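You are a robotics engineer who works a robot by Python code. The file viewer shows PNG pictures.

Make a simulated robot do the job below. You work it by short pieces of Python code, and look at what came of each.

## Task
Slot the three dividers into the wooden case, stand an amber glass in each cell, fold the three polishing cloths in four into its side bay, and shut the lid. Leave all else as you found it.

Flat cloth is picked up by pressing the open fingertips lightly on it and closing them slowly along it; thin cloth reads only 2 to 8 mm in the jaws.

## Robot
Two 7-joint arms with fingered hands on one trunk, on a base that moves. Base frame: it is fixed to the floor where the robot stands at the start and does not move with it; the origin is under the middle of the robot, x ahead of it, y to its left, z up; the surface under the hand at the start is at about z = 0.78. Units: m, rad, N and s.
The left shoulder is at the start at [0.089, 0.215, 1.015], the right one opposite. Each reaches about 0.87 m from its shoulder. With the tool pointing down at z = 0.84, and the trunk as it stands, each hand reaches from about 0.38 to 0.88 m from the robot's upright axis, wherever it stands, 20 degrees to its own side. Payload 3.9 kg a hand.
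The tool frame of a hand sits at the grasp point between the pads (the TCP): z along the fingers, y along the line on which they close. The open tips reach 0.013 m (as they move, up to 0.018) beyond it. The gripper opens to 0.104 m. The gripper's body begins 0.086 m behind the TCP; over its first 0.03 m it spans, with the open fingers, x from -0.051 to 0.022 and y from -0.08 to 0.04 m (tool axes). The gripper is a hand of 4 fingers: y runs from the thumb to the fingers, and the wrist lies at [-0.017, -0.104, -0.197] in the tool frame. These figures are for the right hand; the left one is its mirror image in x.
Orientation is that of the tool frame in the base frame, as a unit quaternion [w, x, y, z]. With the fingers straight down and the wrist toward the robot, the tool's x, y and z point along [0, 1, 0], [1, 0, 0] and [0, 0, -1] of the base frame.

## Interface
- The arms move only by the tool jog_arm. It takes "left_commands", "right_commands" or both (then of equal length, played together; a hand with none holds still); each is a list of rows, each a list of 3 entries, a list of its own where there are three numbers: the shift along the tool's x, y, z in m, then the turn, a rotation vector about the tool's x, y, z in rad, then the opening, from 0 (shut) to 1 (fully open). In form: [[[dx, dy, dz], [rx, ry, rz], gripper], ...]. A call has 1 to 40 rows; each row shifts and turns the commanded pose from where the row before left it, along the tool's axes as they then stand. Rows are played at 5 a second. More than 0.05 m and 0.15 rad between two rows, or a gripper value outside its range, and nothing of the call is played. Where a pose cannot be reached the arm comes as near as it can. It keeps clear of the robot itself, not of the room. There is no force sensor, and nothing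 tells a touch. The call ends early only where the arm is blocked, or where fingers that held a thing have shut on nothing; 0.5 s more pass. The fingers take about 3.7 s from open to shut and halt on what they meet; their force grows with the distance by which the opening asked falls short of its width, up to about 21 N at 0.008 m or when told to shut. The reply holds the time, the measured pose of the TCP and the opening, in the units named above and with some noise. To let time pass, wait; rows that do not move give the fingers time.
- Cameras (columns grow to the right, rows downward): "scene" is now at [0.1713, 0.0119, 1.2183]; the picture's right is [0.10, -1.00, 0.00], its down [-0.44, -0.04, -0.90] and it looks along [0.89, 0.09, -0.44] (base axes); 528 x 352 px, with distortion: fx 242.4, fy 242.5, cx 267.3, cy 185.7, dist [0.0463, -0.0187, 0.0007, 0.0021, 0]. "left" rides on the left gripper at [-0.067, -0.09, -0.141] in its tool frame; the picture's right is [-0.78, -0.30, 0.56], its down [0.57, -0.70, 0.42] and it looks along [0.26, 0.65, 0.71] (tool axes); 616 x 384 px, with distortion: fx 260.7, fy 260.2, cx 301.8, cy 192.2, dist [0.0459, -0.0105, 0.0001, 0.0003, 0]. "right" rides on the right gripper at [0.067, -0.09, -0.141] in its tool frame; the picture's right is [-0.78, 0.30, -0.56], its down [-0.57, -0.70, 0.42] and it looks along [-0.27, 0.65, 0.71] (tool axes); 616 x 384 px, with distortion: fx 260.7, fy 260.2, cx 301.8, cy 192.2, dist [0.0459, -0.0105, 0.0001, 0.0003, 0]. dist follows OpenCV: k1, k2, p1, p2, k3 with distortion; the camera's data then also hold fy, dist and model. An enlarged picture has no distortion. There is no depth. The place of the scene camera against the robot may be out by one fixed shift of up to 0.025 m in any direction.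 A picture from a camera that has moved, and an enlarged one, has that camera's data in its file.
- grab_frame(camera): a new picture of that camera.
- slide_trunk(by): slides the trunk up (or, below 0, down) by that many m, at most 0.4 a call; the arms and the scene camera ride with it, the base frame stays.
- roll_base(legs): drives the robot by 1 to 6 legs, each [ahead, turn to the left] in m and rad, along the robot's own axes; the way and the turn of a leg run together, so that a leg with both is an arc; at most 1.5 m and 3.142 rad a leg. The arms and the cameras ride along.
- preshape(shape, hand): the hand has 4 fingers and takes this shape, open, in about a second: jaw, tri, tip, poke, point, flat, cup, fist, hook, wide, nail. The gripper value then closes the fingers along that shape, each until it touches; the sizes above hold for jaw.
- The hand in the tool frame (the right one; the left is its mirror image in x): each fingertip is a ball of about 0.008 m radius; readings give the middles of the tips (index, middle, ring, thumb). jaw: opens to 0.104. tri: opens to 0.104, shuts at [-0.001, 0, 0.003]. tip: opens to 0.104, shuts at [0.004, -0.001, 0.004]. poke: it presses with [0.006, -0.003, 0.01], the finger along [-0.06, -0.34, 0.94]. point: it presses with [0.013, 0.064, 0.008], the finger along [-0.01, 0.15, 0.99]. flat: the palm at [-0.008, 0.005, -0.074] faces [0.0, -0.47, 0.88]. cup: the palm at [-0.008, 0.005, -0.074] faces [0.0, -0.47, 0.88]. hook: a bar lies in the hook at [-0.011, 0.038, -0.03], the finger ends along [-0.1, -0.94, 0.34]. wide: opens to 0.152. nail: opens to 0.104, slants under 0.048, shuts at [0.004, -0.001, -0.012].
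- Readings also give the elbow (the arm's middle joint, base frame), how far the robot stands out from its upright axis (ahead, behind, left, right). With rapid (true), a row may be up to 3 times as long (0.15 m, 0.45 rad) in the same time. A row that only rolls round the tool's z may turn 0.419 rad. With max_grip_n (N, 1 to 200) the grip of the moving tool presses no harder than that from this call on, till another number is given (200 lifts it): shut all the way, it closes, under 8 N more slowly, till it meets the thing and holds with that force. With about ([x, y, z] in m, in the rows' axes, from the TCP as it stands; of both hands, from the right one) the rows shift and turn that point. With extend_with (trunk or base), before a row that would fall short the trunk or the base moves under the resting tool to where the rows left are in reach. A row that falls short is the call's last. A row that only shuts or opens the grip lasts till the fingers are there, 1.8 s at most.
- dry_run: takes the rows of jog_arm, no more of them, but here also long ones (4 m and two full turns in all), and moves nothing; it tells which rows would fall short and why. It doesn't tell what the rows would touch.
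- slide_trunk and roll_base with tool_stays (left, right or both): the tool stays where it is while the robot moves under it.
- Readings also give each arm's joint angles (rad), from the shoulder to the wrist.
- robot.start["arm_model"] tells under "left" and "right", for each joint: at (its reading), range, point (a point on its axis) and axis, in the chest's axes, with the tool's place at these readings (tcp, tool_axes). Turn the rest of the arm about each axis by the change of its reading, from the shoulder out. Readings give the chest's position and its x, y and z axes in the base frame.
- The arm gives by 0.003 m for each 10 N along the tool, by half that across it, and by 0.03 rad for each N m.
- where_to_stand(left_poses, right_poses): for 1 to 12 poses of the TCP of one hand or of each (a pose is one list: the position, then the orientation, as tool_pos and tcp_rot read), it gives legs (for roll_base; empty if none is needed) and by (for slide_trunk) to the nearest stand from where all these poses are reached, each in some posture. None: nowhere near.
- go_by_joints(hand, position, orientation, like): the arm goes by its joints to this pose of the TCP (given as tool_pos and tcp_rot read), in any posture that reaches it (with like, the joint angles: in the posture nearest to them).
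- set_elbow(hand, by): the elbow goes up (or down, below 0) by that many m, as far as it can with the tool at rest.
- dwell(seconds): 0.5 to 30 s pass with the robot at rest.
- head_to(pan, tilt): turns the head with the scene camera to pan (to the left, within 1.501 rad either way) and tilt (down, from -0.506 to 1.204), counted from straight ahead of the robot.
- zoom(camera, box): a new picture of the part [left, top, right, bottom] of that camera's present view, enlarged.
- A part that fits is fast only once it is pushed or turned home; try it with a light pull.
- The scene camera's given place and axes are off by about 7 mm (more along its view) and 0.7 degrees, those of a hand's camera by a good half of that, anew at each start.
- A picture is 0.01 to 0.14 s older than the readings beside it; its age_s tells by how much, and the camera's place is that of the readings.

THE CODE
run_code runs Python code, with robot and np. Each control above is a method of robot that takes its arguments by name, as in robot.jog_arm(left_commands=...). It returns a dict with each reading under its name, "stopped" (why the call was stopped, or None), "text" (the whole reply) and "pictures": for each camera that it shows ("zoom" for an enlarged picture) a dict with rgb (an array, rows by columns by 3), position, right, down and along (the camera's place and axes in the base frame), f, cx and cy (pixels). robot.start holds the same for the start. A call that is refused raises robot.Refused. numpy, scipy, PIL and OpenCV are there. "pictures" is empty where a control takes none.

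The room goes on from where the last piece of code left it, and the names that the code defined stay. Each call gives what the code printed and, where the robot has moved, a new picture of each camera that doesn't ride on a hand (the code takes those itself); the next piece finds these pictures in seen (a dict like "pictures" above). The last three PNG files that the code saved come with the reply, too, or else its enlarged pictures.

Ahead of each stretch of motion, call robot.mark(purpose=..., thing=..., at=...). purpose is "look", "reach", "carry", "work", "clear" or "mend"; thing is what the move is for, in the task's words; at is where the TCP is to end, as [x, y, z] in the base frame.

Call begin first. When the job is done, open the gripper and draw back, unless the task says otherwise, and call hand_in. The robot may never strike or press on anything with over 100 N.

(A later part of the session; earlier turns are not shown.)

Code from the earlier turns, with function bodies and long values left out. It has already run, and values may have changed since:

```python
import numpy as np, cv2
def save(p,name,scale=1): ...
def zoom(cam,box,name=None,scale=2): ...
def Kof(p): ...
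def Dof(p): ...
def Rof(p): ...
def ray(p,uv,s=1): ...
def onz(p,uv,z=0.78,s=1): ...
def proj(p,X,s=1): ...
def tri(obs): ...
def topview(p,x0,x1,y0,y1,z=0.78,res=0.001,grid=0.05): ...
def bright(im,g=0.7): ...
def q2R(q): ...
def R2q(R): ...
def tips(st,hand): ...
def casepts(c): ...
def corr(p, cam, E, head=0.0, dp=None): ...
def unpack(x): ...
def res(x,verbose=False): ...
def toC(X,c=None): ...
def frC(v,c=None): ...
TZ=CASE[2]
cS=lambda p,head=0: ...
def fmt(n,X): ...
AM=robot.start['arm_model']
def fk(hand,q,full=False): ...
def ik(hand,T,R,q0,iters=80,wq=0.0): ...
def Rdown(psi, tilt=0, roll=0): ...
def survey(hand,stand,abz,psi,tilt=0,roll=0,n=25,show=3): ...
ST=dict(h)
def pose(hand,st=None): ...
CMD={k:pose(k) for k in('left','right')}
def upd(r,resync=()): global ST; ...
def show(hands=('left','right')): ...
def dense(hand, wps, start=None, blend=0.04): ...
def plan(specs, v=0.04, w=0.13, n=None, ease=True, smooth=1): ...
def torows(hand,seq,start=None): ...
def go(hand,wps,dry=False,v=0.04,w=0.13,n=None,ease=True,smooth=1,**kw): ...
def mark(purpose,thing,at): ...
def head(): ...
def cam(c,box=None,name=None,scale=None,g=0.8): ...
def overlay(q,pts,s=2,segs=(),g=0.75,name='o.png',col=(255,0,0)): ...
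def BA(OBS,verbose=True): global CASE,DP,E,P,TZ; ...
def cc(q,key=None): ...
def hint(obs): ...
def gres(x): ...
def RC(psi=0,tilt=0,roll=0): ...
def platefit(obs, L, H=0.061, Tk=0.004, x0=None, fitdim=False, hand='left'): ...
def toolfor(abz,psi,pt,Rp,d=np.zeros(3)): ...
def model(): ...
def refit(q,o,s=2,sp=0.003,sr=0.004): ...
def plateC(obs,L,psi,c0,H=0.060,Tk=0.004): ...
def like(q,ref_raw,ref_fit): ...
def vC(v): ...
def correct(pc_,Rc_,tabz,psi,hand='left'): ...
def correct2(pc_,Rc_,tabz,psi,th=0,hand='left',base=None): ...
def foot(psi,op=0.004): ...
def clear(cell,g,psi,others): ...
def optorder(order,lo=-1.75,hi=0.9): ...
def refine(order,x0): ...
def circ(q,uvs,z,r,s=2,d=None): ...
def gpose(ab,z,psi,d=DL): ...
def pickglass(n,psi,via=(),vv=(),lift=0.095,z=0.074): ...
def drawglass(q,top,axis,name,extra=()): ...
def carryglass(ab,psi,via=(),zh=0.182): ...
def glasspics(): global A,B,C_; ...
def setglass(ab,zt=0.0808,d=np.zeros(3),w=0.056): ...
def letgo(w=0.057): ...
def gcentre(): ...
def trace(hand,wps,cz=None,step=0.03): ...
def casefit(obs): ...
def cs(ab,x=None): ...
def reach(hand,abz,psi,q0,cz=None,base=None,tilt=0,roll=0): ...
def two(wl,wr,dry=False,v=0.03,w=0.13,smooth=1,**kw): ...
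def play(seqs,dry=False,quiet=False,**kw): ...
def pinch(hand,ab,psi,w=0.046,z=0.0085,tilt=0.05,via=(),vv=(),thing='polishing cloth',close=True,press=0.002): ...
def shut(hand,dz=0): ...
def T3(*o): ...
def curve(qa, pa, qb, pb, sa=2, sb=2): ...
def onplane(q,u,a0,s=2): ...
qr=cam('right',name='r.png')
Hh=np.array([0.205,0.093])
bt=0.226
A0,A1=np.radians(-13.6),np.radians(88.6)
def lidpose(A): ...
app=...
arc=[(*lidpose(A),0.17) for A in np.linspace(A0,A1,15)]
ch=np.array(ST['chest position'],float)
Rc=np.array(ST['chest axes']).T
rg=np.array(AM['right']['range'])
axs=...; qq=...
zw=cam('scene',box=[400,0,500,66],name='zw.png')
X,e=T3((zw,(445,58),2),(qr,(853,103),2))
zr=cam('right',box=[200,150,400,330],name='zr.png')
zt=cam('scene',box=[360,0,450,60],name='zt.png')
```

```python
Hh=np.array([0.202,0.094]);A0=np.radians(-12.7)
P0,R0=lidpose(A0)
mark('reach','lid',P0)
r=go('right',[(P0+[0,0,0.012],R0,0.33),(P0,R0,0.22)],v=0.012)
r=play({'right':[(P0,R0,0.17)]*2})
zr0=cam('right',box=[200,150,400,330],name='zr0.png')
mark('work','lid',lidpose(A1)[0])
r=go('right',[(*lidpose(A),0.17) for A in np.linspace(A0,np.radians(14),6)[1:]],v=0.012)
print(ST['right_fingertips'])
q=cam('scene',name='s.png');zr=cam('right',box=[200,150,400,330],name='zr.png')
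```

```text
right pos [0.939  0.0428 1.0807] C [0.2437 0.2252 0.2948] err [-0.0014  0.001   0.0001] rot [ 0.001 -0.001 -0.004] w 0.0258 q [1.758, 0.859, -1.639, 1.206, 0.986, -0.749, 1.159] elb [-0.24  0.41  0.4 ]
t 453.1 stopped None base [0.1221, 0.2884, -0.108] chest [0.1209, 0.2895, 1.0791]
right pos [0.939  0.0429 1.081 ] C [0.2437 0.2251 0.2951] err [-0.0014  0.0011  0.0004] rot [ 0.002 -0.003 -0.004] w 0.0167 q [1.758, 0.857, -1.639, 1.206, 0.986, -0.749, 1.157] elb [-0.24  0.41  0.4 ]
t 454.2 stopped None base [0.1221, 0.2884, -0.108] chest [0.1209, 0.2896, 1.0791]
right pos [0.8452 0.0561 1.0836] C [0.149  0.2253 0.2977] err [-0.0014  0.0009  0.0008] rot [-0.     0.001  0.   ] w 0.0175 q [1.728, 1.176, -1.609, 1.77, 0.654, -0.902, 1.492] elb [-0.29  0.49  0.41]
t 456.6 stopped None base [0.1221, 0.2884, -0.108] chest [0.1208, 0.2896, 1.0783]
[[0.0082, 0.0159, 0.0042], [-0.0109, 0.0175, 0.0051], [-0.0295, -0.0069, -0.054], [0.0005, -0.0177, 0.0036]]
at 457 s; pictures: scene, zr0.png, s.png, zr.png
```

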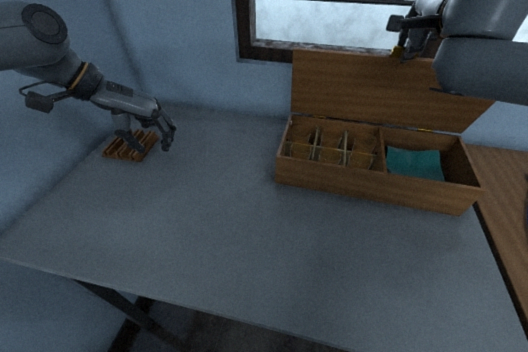

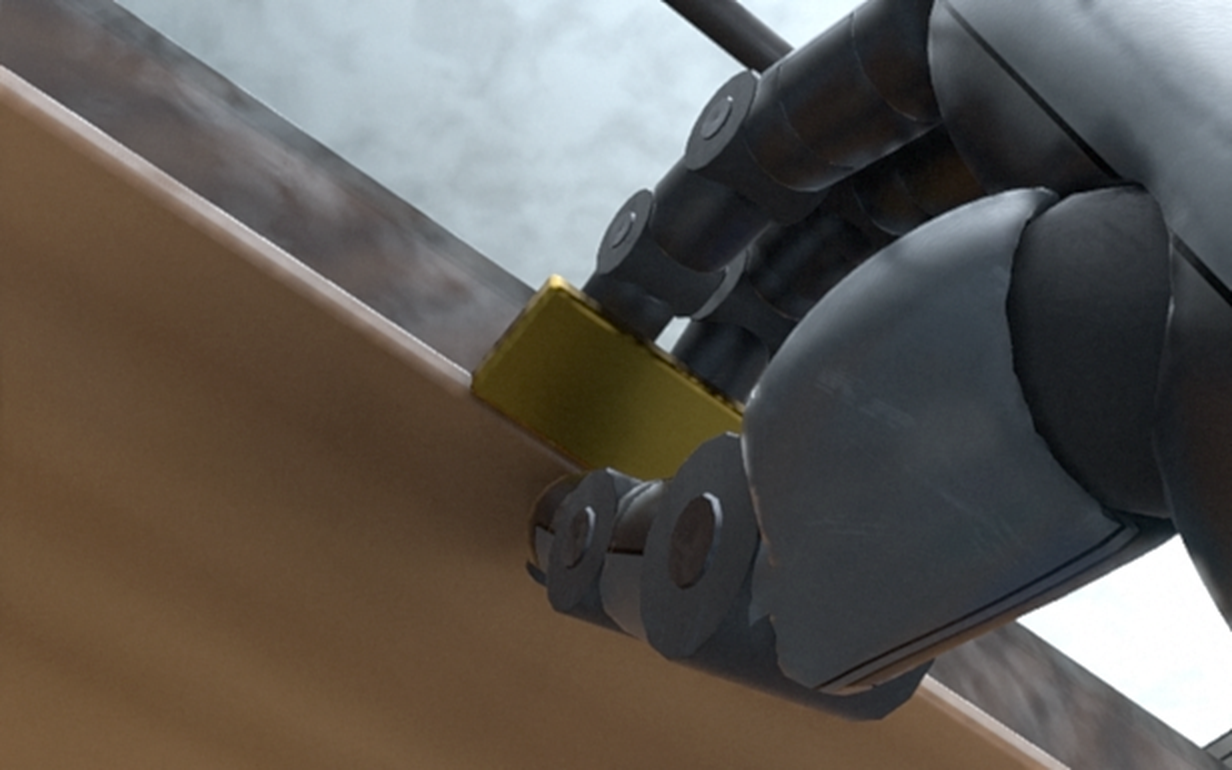

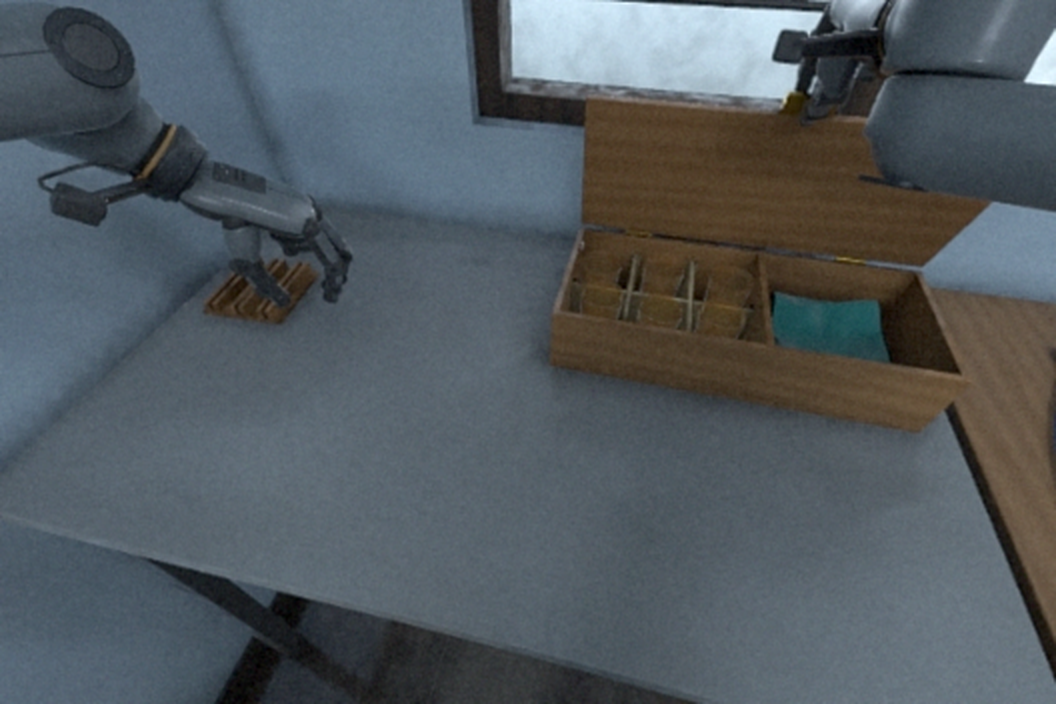

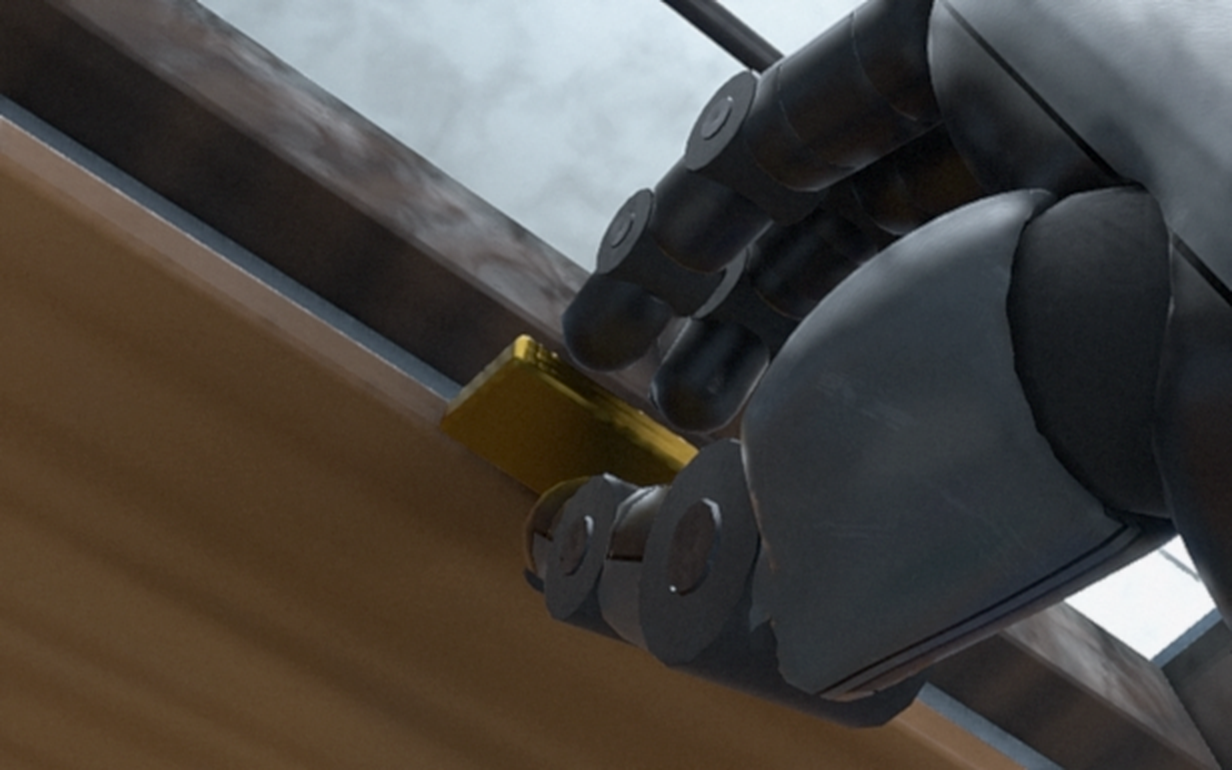

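```python
mark('work','lid',lidpose(A1)[0])
r=go('right',[(*lidpose(A),0.17) for A in np.radians(np.linspace(14,76,11)[1:])],v=0.014)
print(ST['right_fingertips']);print(toC(np.array(tips(ST,'right'))))
q=cam('scene',name='s.png');zr=cam('right',box=[200,150,400,330],name='zr.png');ql=cam('left',name='l.png')
```

```text
right pos [0.6996 0.0762 0.9306] C [0.002  0.2262 0.1447] err [-0.0017  0.0001 -0.0004] rot [ 0.004 -0.002  0.001] w 0.0167 q [1.349, 1.342, -1.775, 2.271, -0.237, -1.234, 2.054] elb [-0.33  0.54  0.34]
t 460.7 stopped None base [0.1221, 0.2884, -0.108] chest [0.121, 0.2896, 1.0789]
[[0.0082, 0.0159, 0.0042], [-0.0109, 0.0175, 0.0051], [-0.0295, -0.0069, -0.054], [0.0005, -0.0177, 0.0036]]
[[ 0.0165  0.218   0.1525]
 [ 0.0183  0.2371  0.153 ]
 [-0.04    0.2556  0.1795]
 [-0.0084  0.2257  0.13  ]]
at 461 s; pictures: scene, s.png, zr.png, l.png
```

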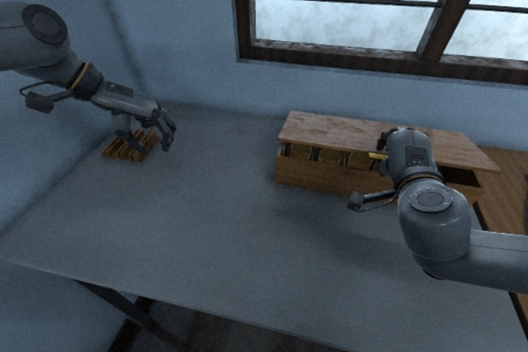

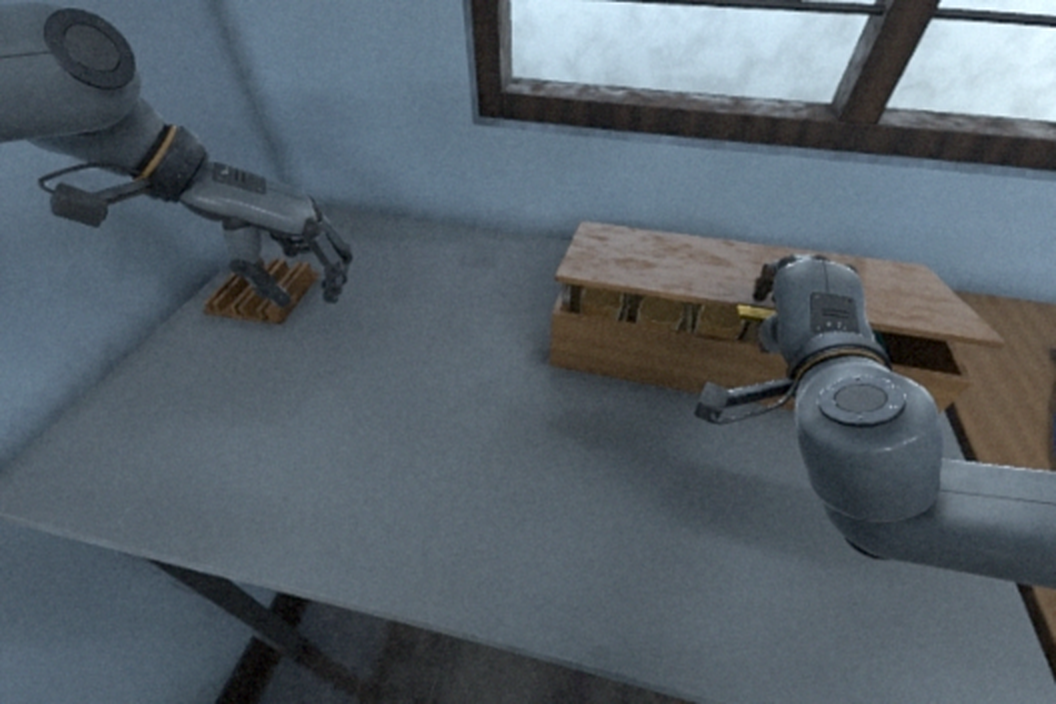

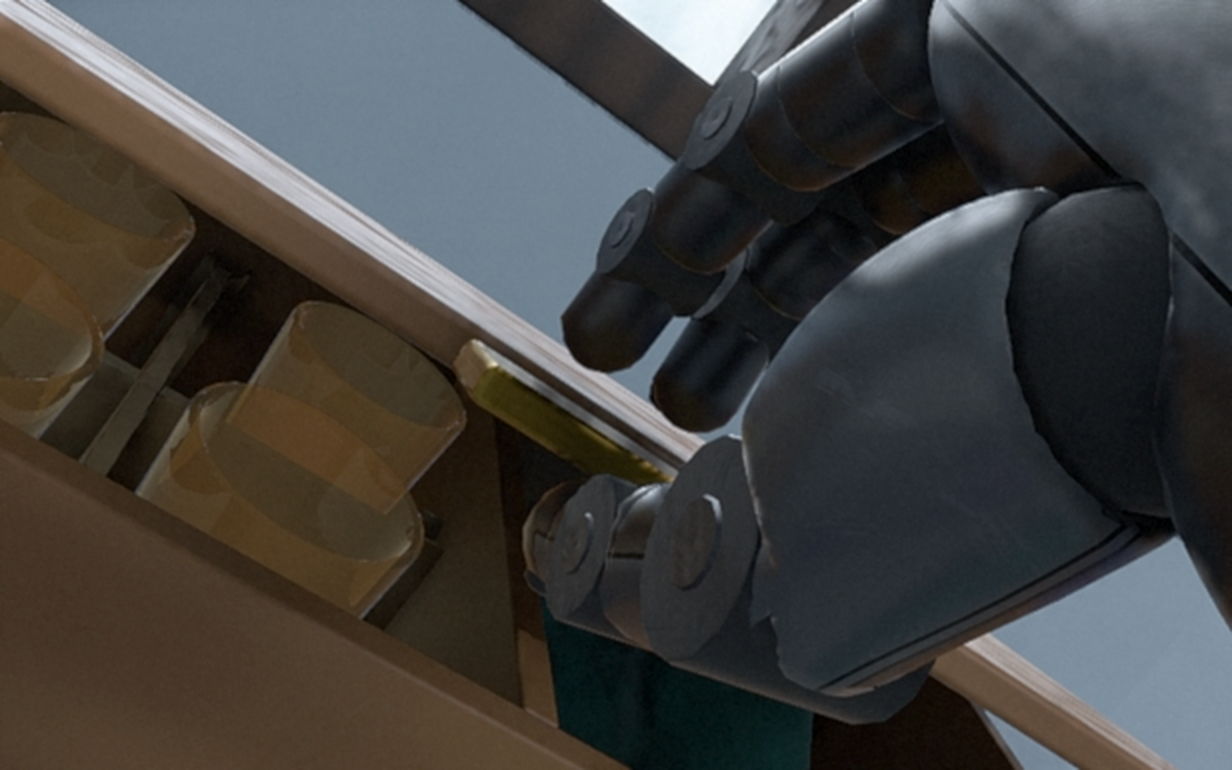

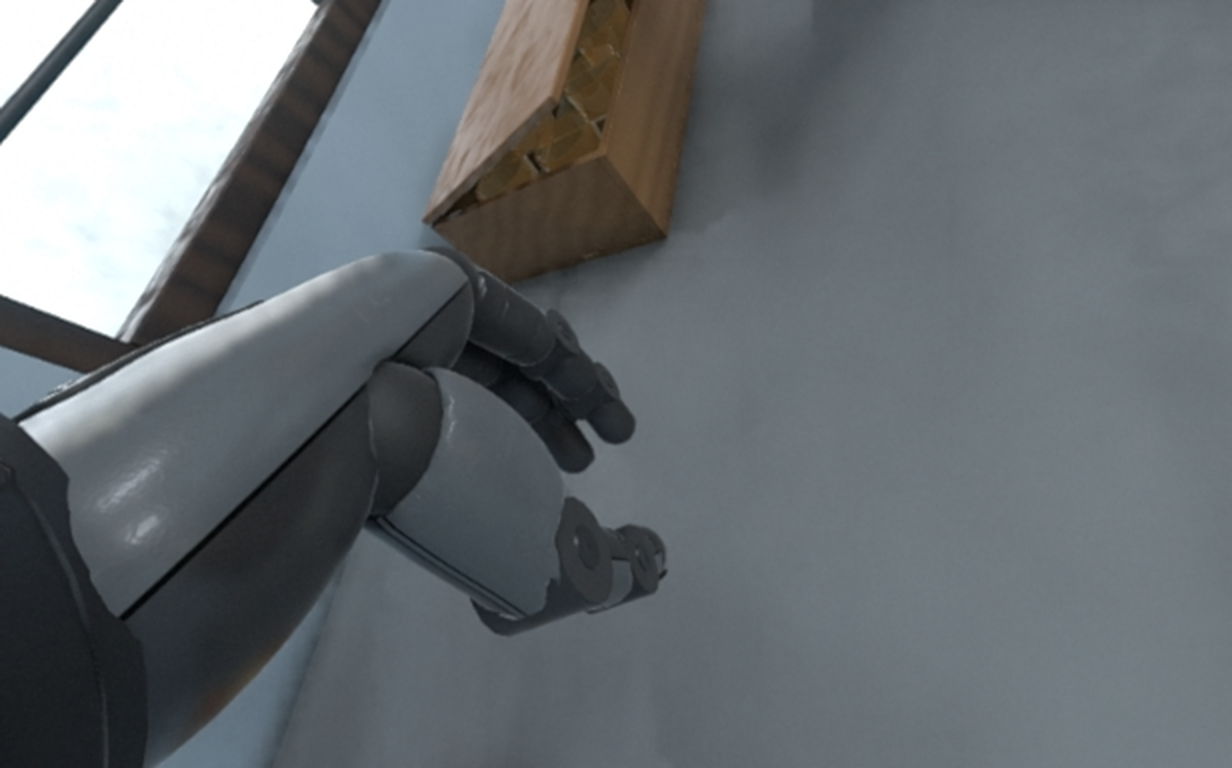

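```python
def onb(qq,uv,b0):
    X1=toC(onz(qq,uv,TZ+0.0,2));O=toC(np.array(qq['position']));d=X1-O
    return O+d*(b0-O[1])/d[1]
for uv in [(470,397),(487,363),(456,368),(470,342)]: print(uv,onb(zr,uv,0.2007))
zs=cam('scene',box=[345,135,405,175],name='zs.png')
```

```text
(470, 397) [-0.0047  0.2007  0.1381]
(487, 363) [-0.0009  0.2007  0.1426]
(456, 368) [0.0114 0.2007 0.1355]
(470, 342) [0.0144 0.2007 0.1394]
at 461 s; pictures: zs.png
```

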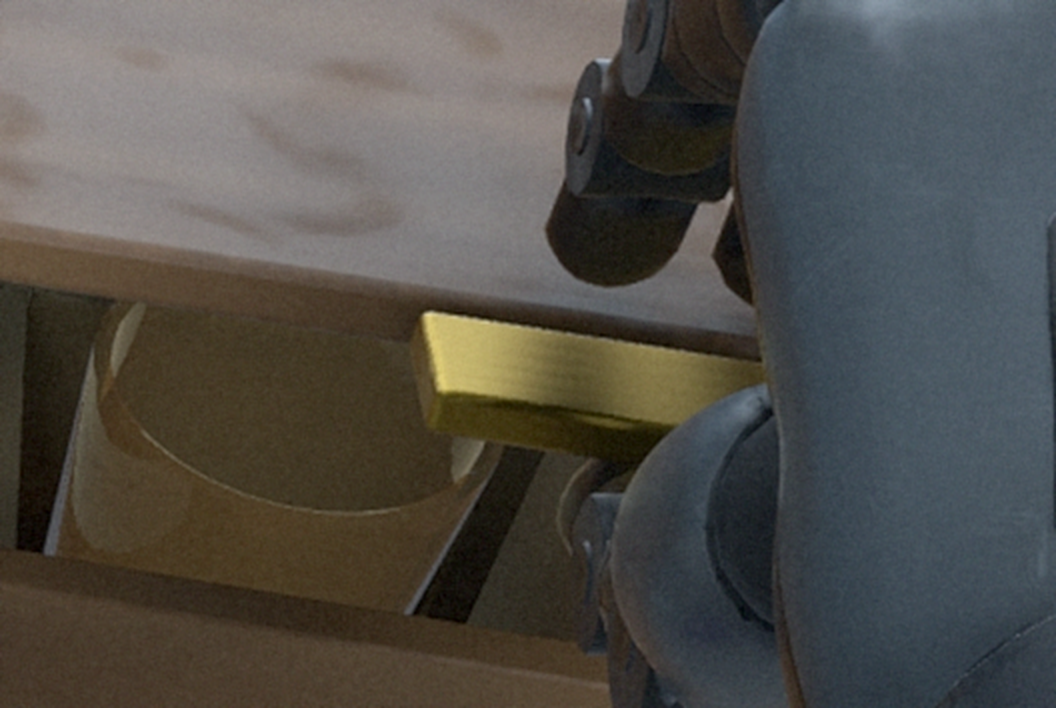

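```python
print('outer low',T3((zs,(432,428),2),(zr,(470,397),2)))
print('outer top',T3((zs,(437,394),2),(zr,(487,363),2)))
print('inner top',T3((zs,(425,312),2),(zr,(470,342),2)))
print('lid FL low',T3((q,(555,279),2),(ql,(557,101),2)))
for uv in [(0,445),(300,612),(560,762)]: print('rim front',toC(onz(zr,uv,TZ+0.093,2)))
for uv in [(0,580),(500,655)]: print('rim front scene',toC(onz(zs,uv,TZ+0.093,2)))
for A in (76,80,84,88.6,90):
    P_,R_=lidpose(np.radians(A));print(A,toC(P_),'thumb',toC(P_+R_@[0.0005,-0.0177,0.0036]),'index',toC(P_+R_@[0.0082,0.0159,0.0042]))
```

```text
outer low (array([-0.0106,  0.1991,  0.1401]), array([0.0001, 0.0001]))
outer top (array([-0.011 ,  0.1979,  0.1456]), array([0.0001, 0.0001]))
inner top (array([0.0104, 0.1994, 0.1405]), array([0.0002, 0.0002]))
lid FL low (array([ 0.0136, -0.0019,  0.1379]), array([0., 0.]))
rim front [0.0029 0.1523 0.093 ]
rim front [0.002  0.2021 0.093 ]
rim front [-0.0002  0.2521  0.093 ]
rim front scene [0.0032 0.1599 0.093 ]
rim front scene [0.0042 0.2229 0.093 ]
76 [0.0037 0.226  0.1451] thumb [-0.0067  0.2255  0.1303] index [0.0182 0.2178 0.153 ]
80 [0.0013 0.226  0.1312] thumb [-0.0089  0.2255  0.1163] index [0.0156 0.2178 0.1392]
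84 [-0.0001  0.226   0.1171] thumb [-0.0101  0.2255  0.1021] index [0.0141 0.2178 0.1254]
88.6 [-0.0006  0.226   0.101 ] thumb [-0.0103  0.2255  0.0858] index [0.0135 0.2178 0.1095]
90 [-0.0007  0.226   0.0961] thumb [-0.0103  0.2255  0.0808] index [0.0134 0.2178 0.1046]
at 461 s; pictures: none, as the robot has not moved
```

```python
off=vC([0.0015,0,0])
wp=[(lidpose(A)[0]+off,lidpose(A)[1],0.17) for A in np.radians([80,84,87,89.4])]
mark('work','lid',wp[-1][0])
r=go('right',wp,v=[0.009,0.008,0.006,0.004])
print(ST['right_fingertips']);print(toC(np.array(tips(ST,'right'))))
q=cam('scene',name='s.png');zr=cam('right',box=[100,100,400,330],name='zr.png');zl=cam('left',box=[200,0,380,150],name='zl.png')
```

```text
right pos [0.6966 0.077  0.8841] C [-0.0011  0.2258  0.0982] err [-0.0019  0.0005  0.0001] rot [-0.001  0.001  0.002] w 0.016 q [1.258, 1.257, -1.836, 2.178, -0.421, -1.29, 2.162] elb [-0.32  0.54  0.31]
t 463.0 stopped None base [0.1221, 0.2884, -0.108] chest [0.1205, 0.2895, 1.0795]
[[0.0082, 0.0159, 0.0042], [-0.0109, 0.0175, 0.0051], [-0.0295, -0.0069, -0.054], [0.0001, -0.0185, 0.0038]]
[[ 0.013   0.2176  0.1068]
 [ 0.0148  0.2367  0.1073]
 [-0.0448  0.2553  0.1307]
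 [-0.0112  0.2257  0.0823]]
at 463 s; pictures: scene, s.png, zr.png, zl.png
```

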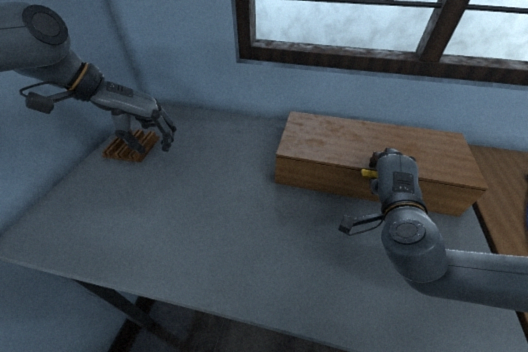

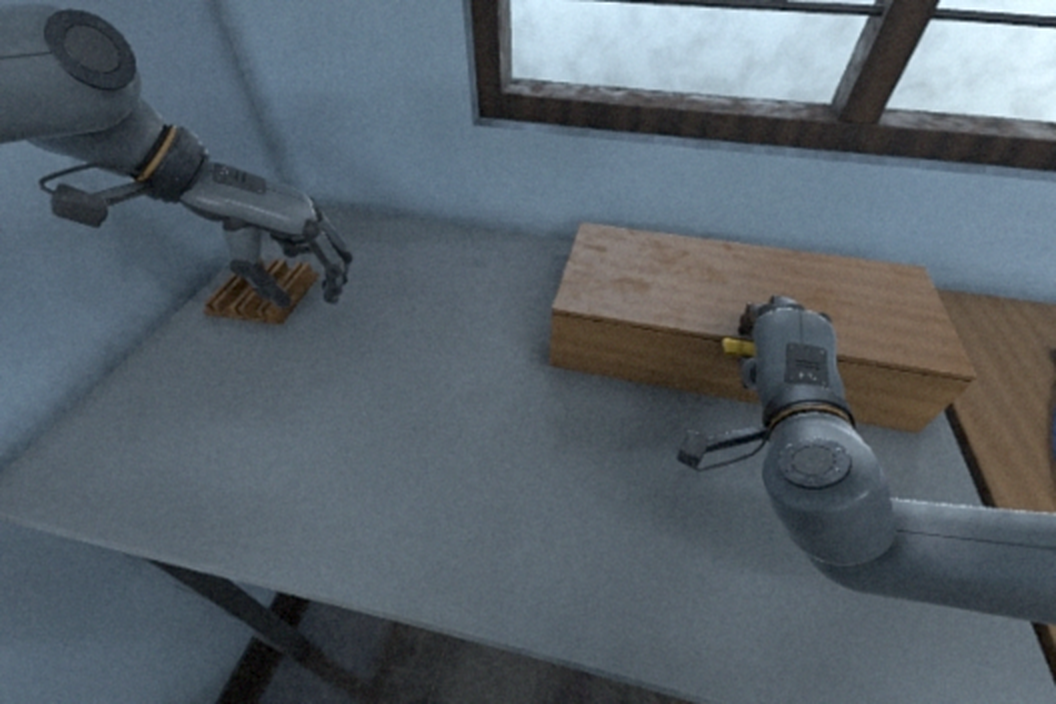

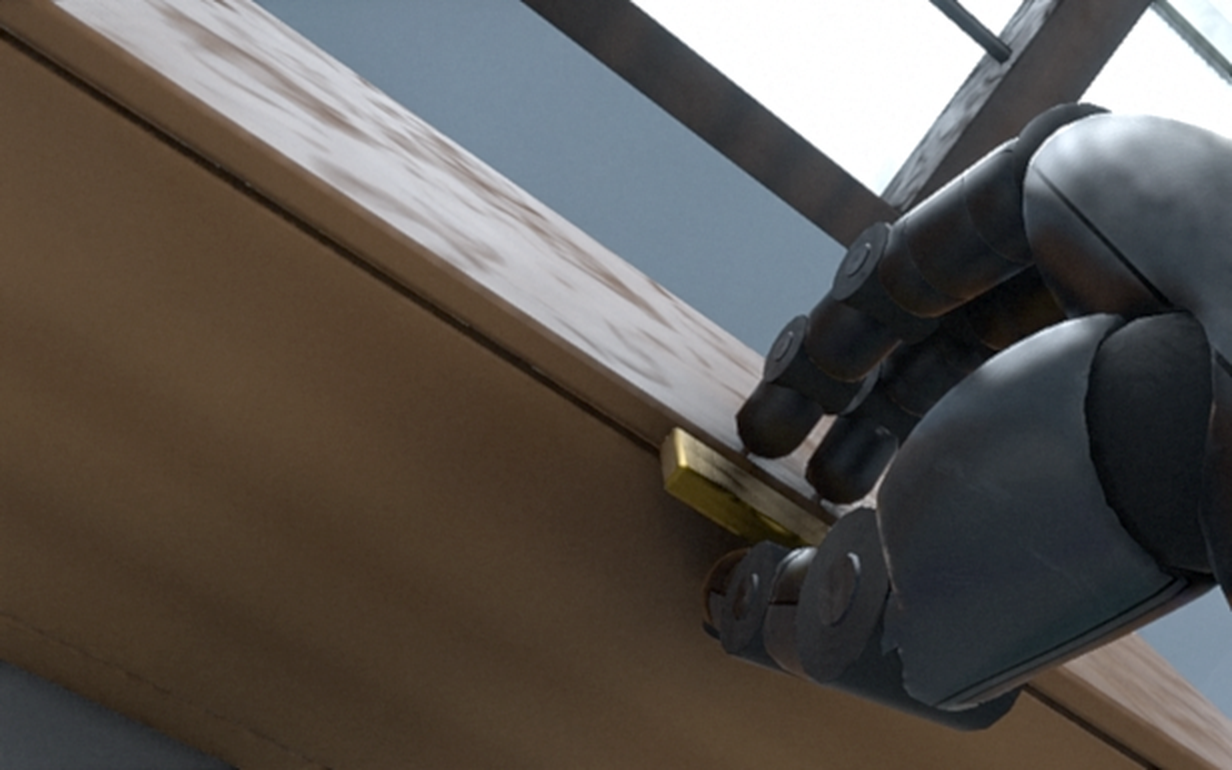

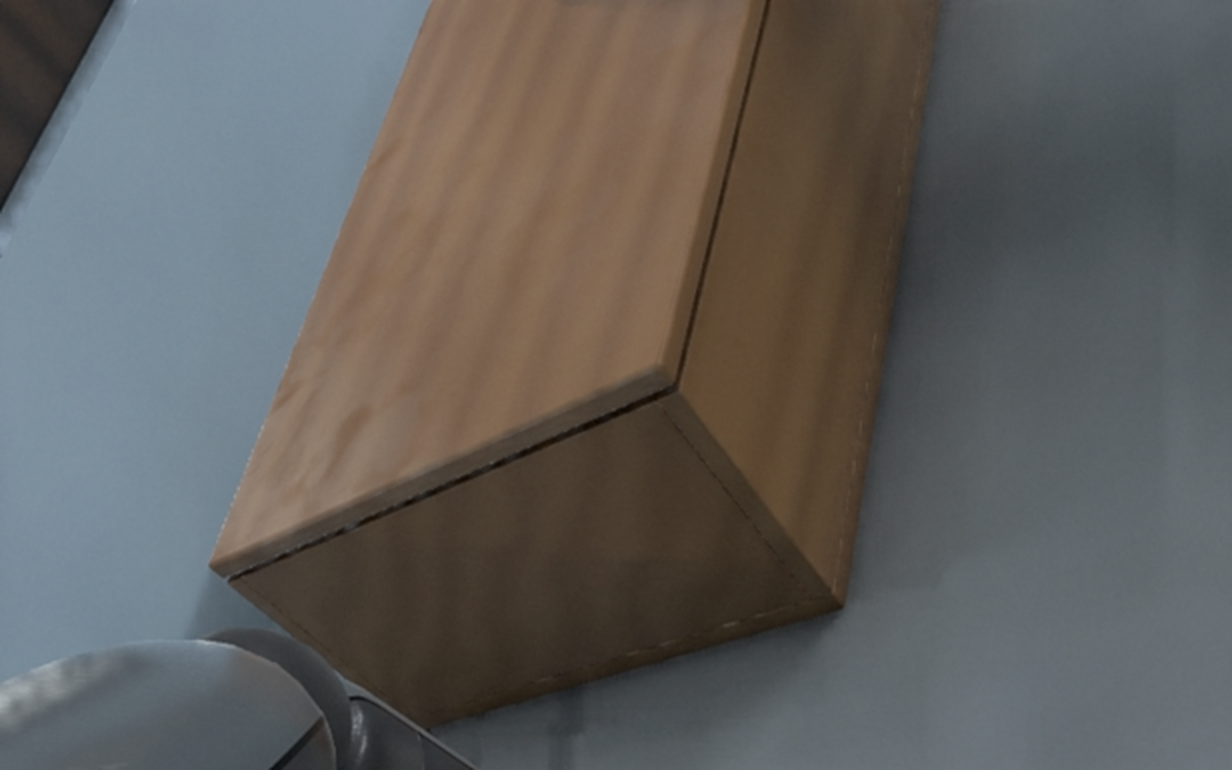

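```python
Pe=frC([-0.10,0.29,0.21])
wr=[(frC([-0.008,bt,0.099]),RC(0,0.79),0.38),(frC([-0.042,bt+0.004,0.11]),RC(0.05,0.62),0.5),(frC([-0.075,0.255,0.16]),RC(0.3,0.32),0.75),(Pe,RC(0.55,0.08),1.0)]
PL,RLL=CMD['left']
wl=[(PL,RLL,g) for g in (0.4,0.55,0.78,1.0)]
r=two(wl,wr,dry=True,v=0.02)
if 'every row' in r['text']:
    mark('clear','lid',Pe)
    r=two(wl,wr,v=0.02)
else: print(r['text'])
q=cam('scene',name='s.png');zr=cam('right',name='r.png');zl=cam('left',box=[200,0,380,150],name='zl.png')
```

```text
dry 12 every row is in reach
left fingertips at the last pose, as now bent (base frame): [[0.682, 0.539, 0.931], [0.7, 0.547, 0.931], [0.705, 0.583, 0.989], [0.67, 0.585, 0.932]]
right fingertips at the last pose, as now bent (base frame): [[0.6, 0.042, 0.993], [0.609, 0.025, 0.993], [0.59, -0.004, 1.049], [0.571, 0.02, 0.991]]
left pos [0.6802 0.5634 0.9349] C [-0.0865 -0.2533  0.149 ] err [-0.0009 -0.0001  0.0006] rot [-0.     0.002 -0.   ] w 0.1011 q [1.888, 1.775, -1.895, 1.899, 2.33, -0.939, -0.81] elb [-0.47 -0.39  0.41]
right pos [0.5886 0.0276 0.9969] C [-0.1009  0.2901  0.211 ] err [-0.0009  0.0001  0.001 ] rot [-0.    -0.002  0.002] w 0.1034 q [2.599, 1.866, -2.464, 2.436, 1.531, -0.761, 0.517] elb [-0.47  0.58  0.42]
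t 466.1 stopped None base [0.1221, 0.2884, -0.108] chest [0.1208, 0.2891, 1.0782]
at 466 s; pictures: scene, s.png, r.png, zl.png
```

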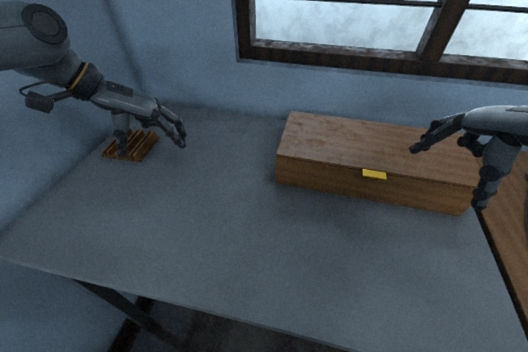

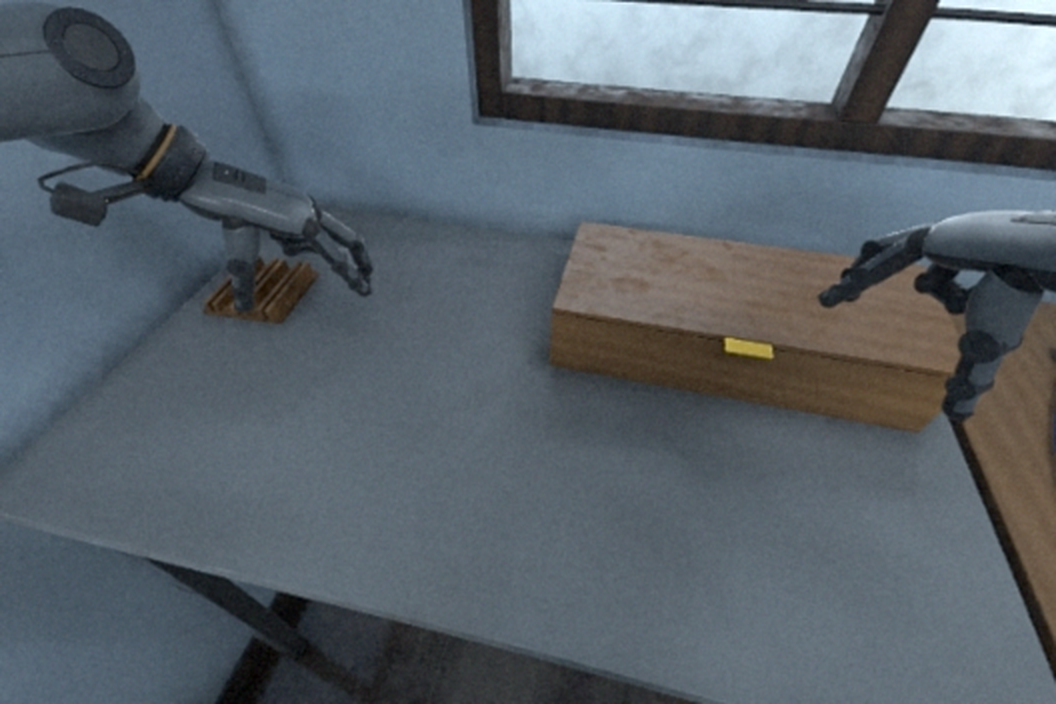

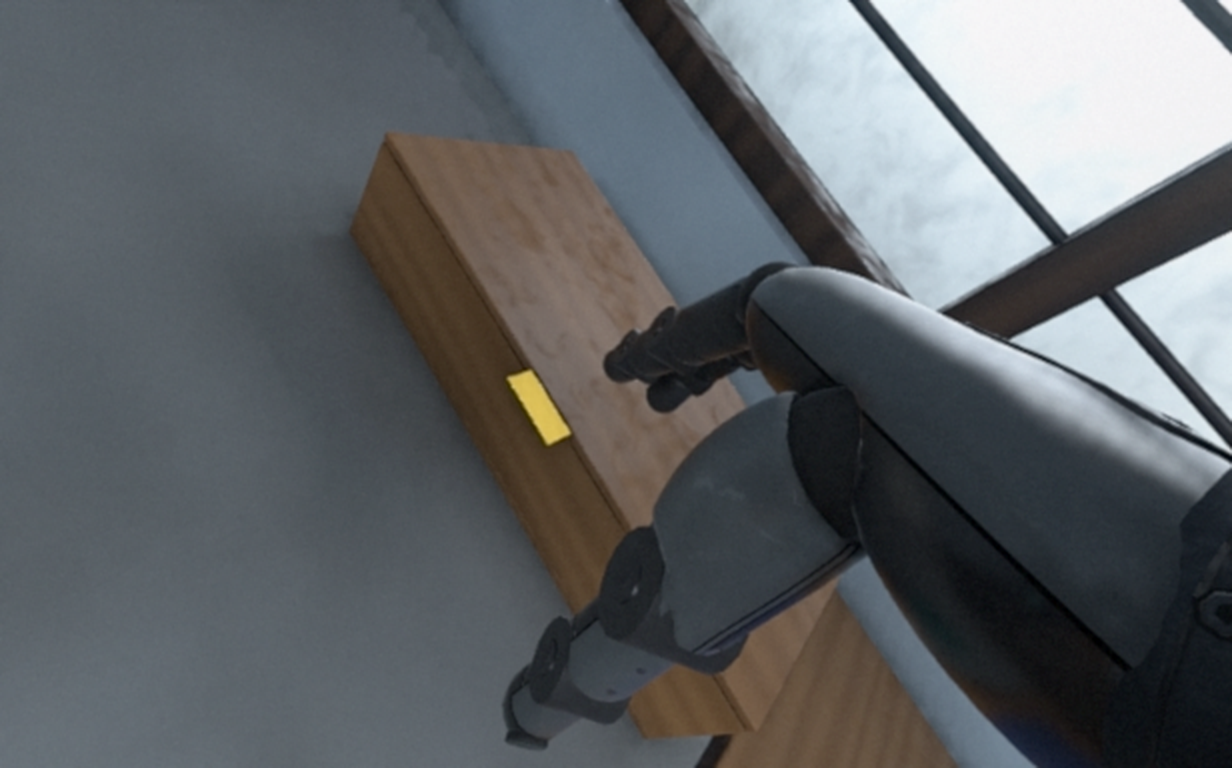

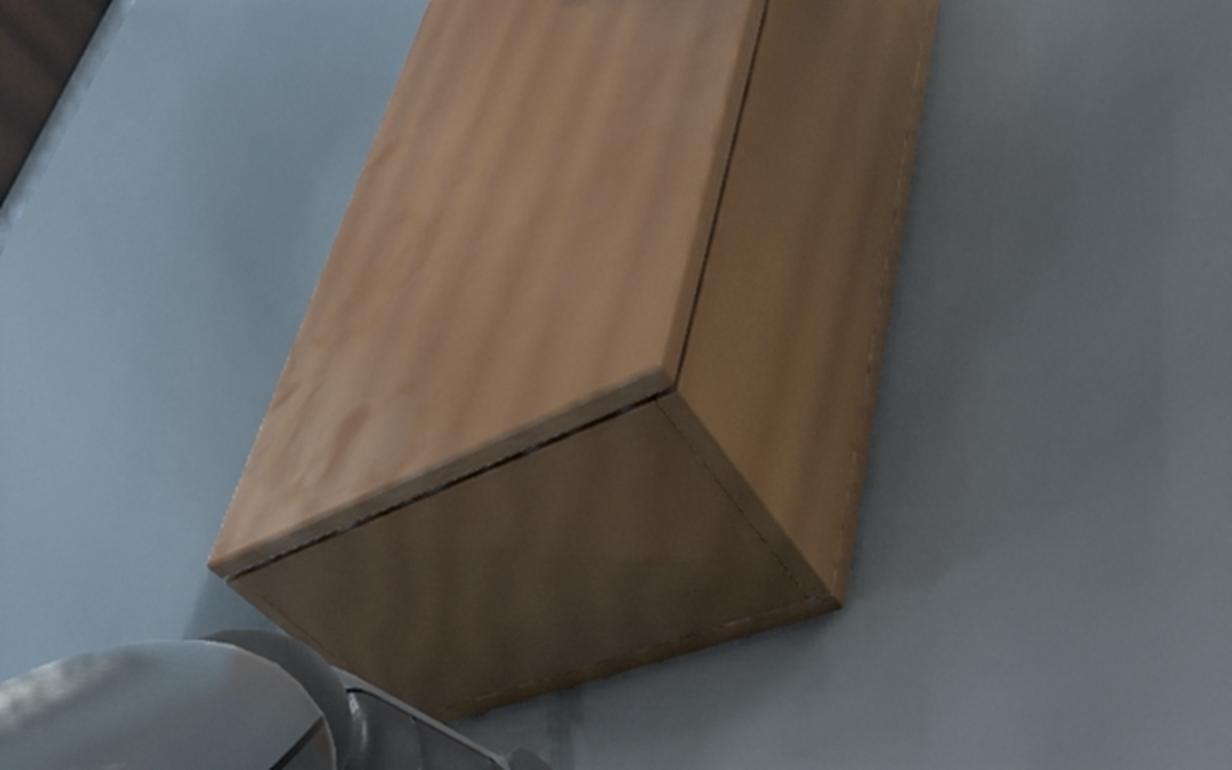

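Request:
hand_in()

```text
Handed in.
```

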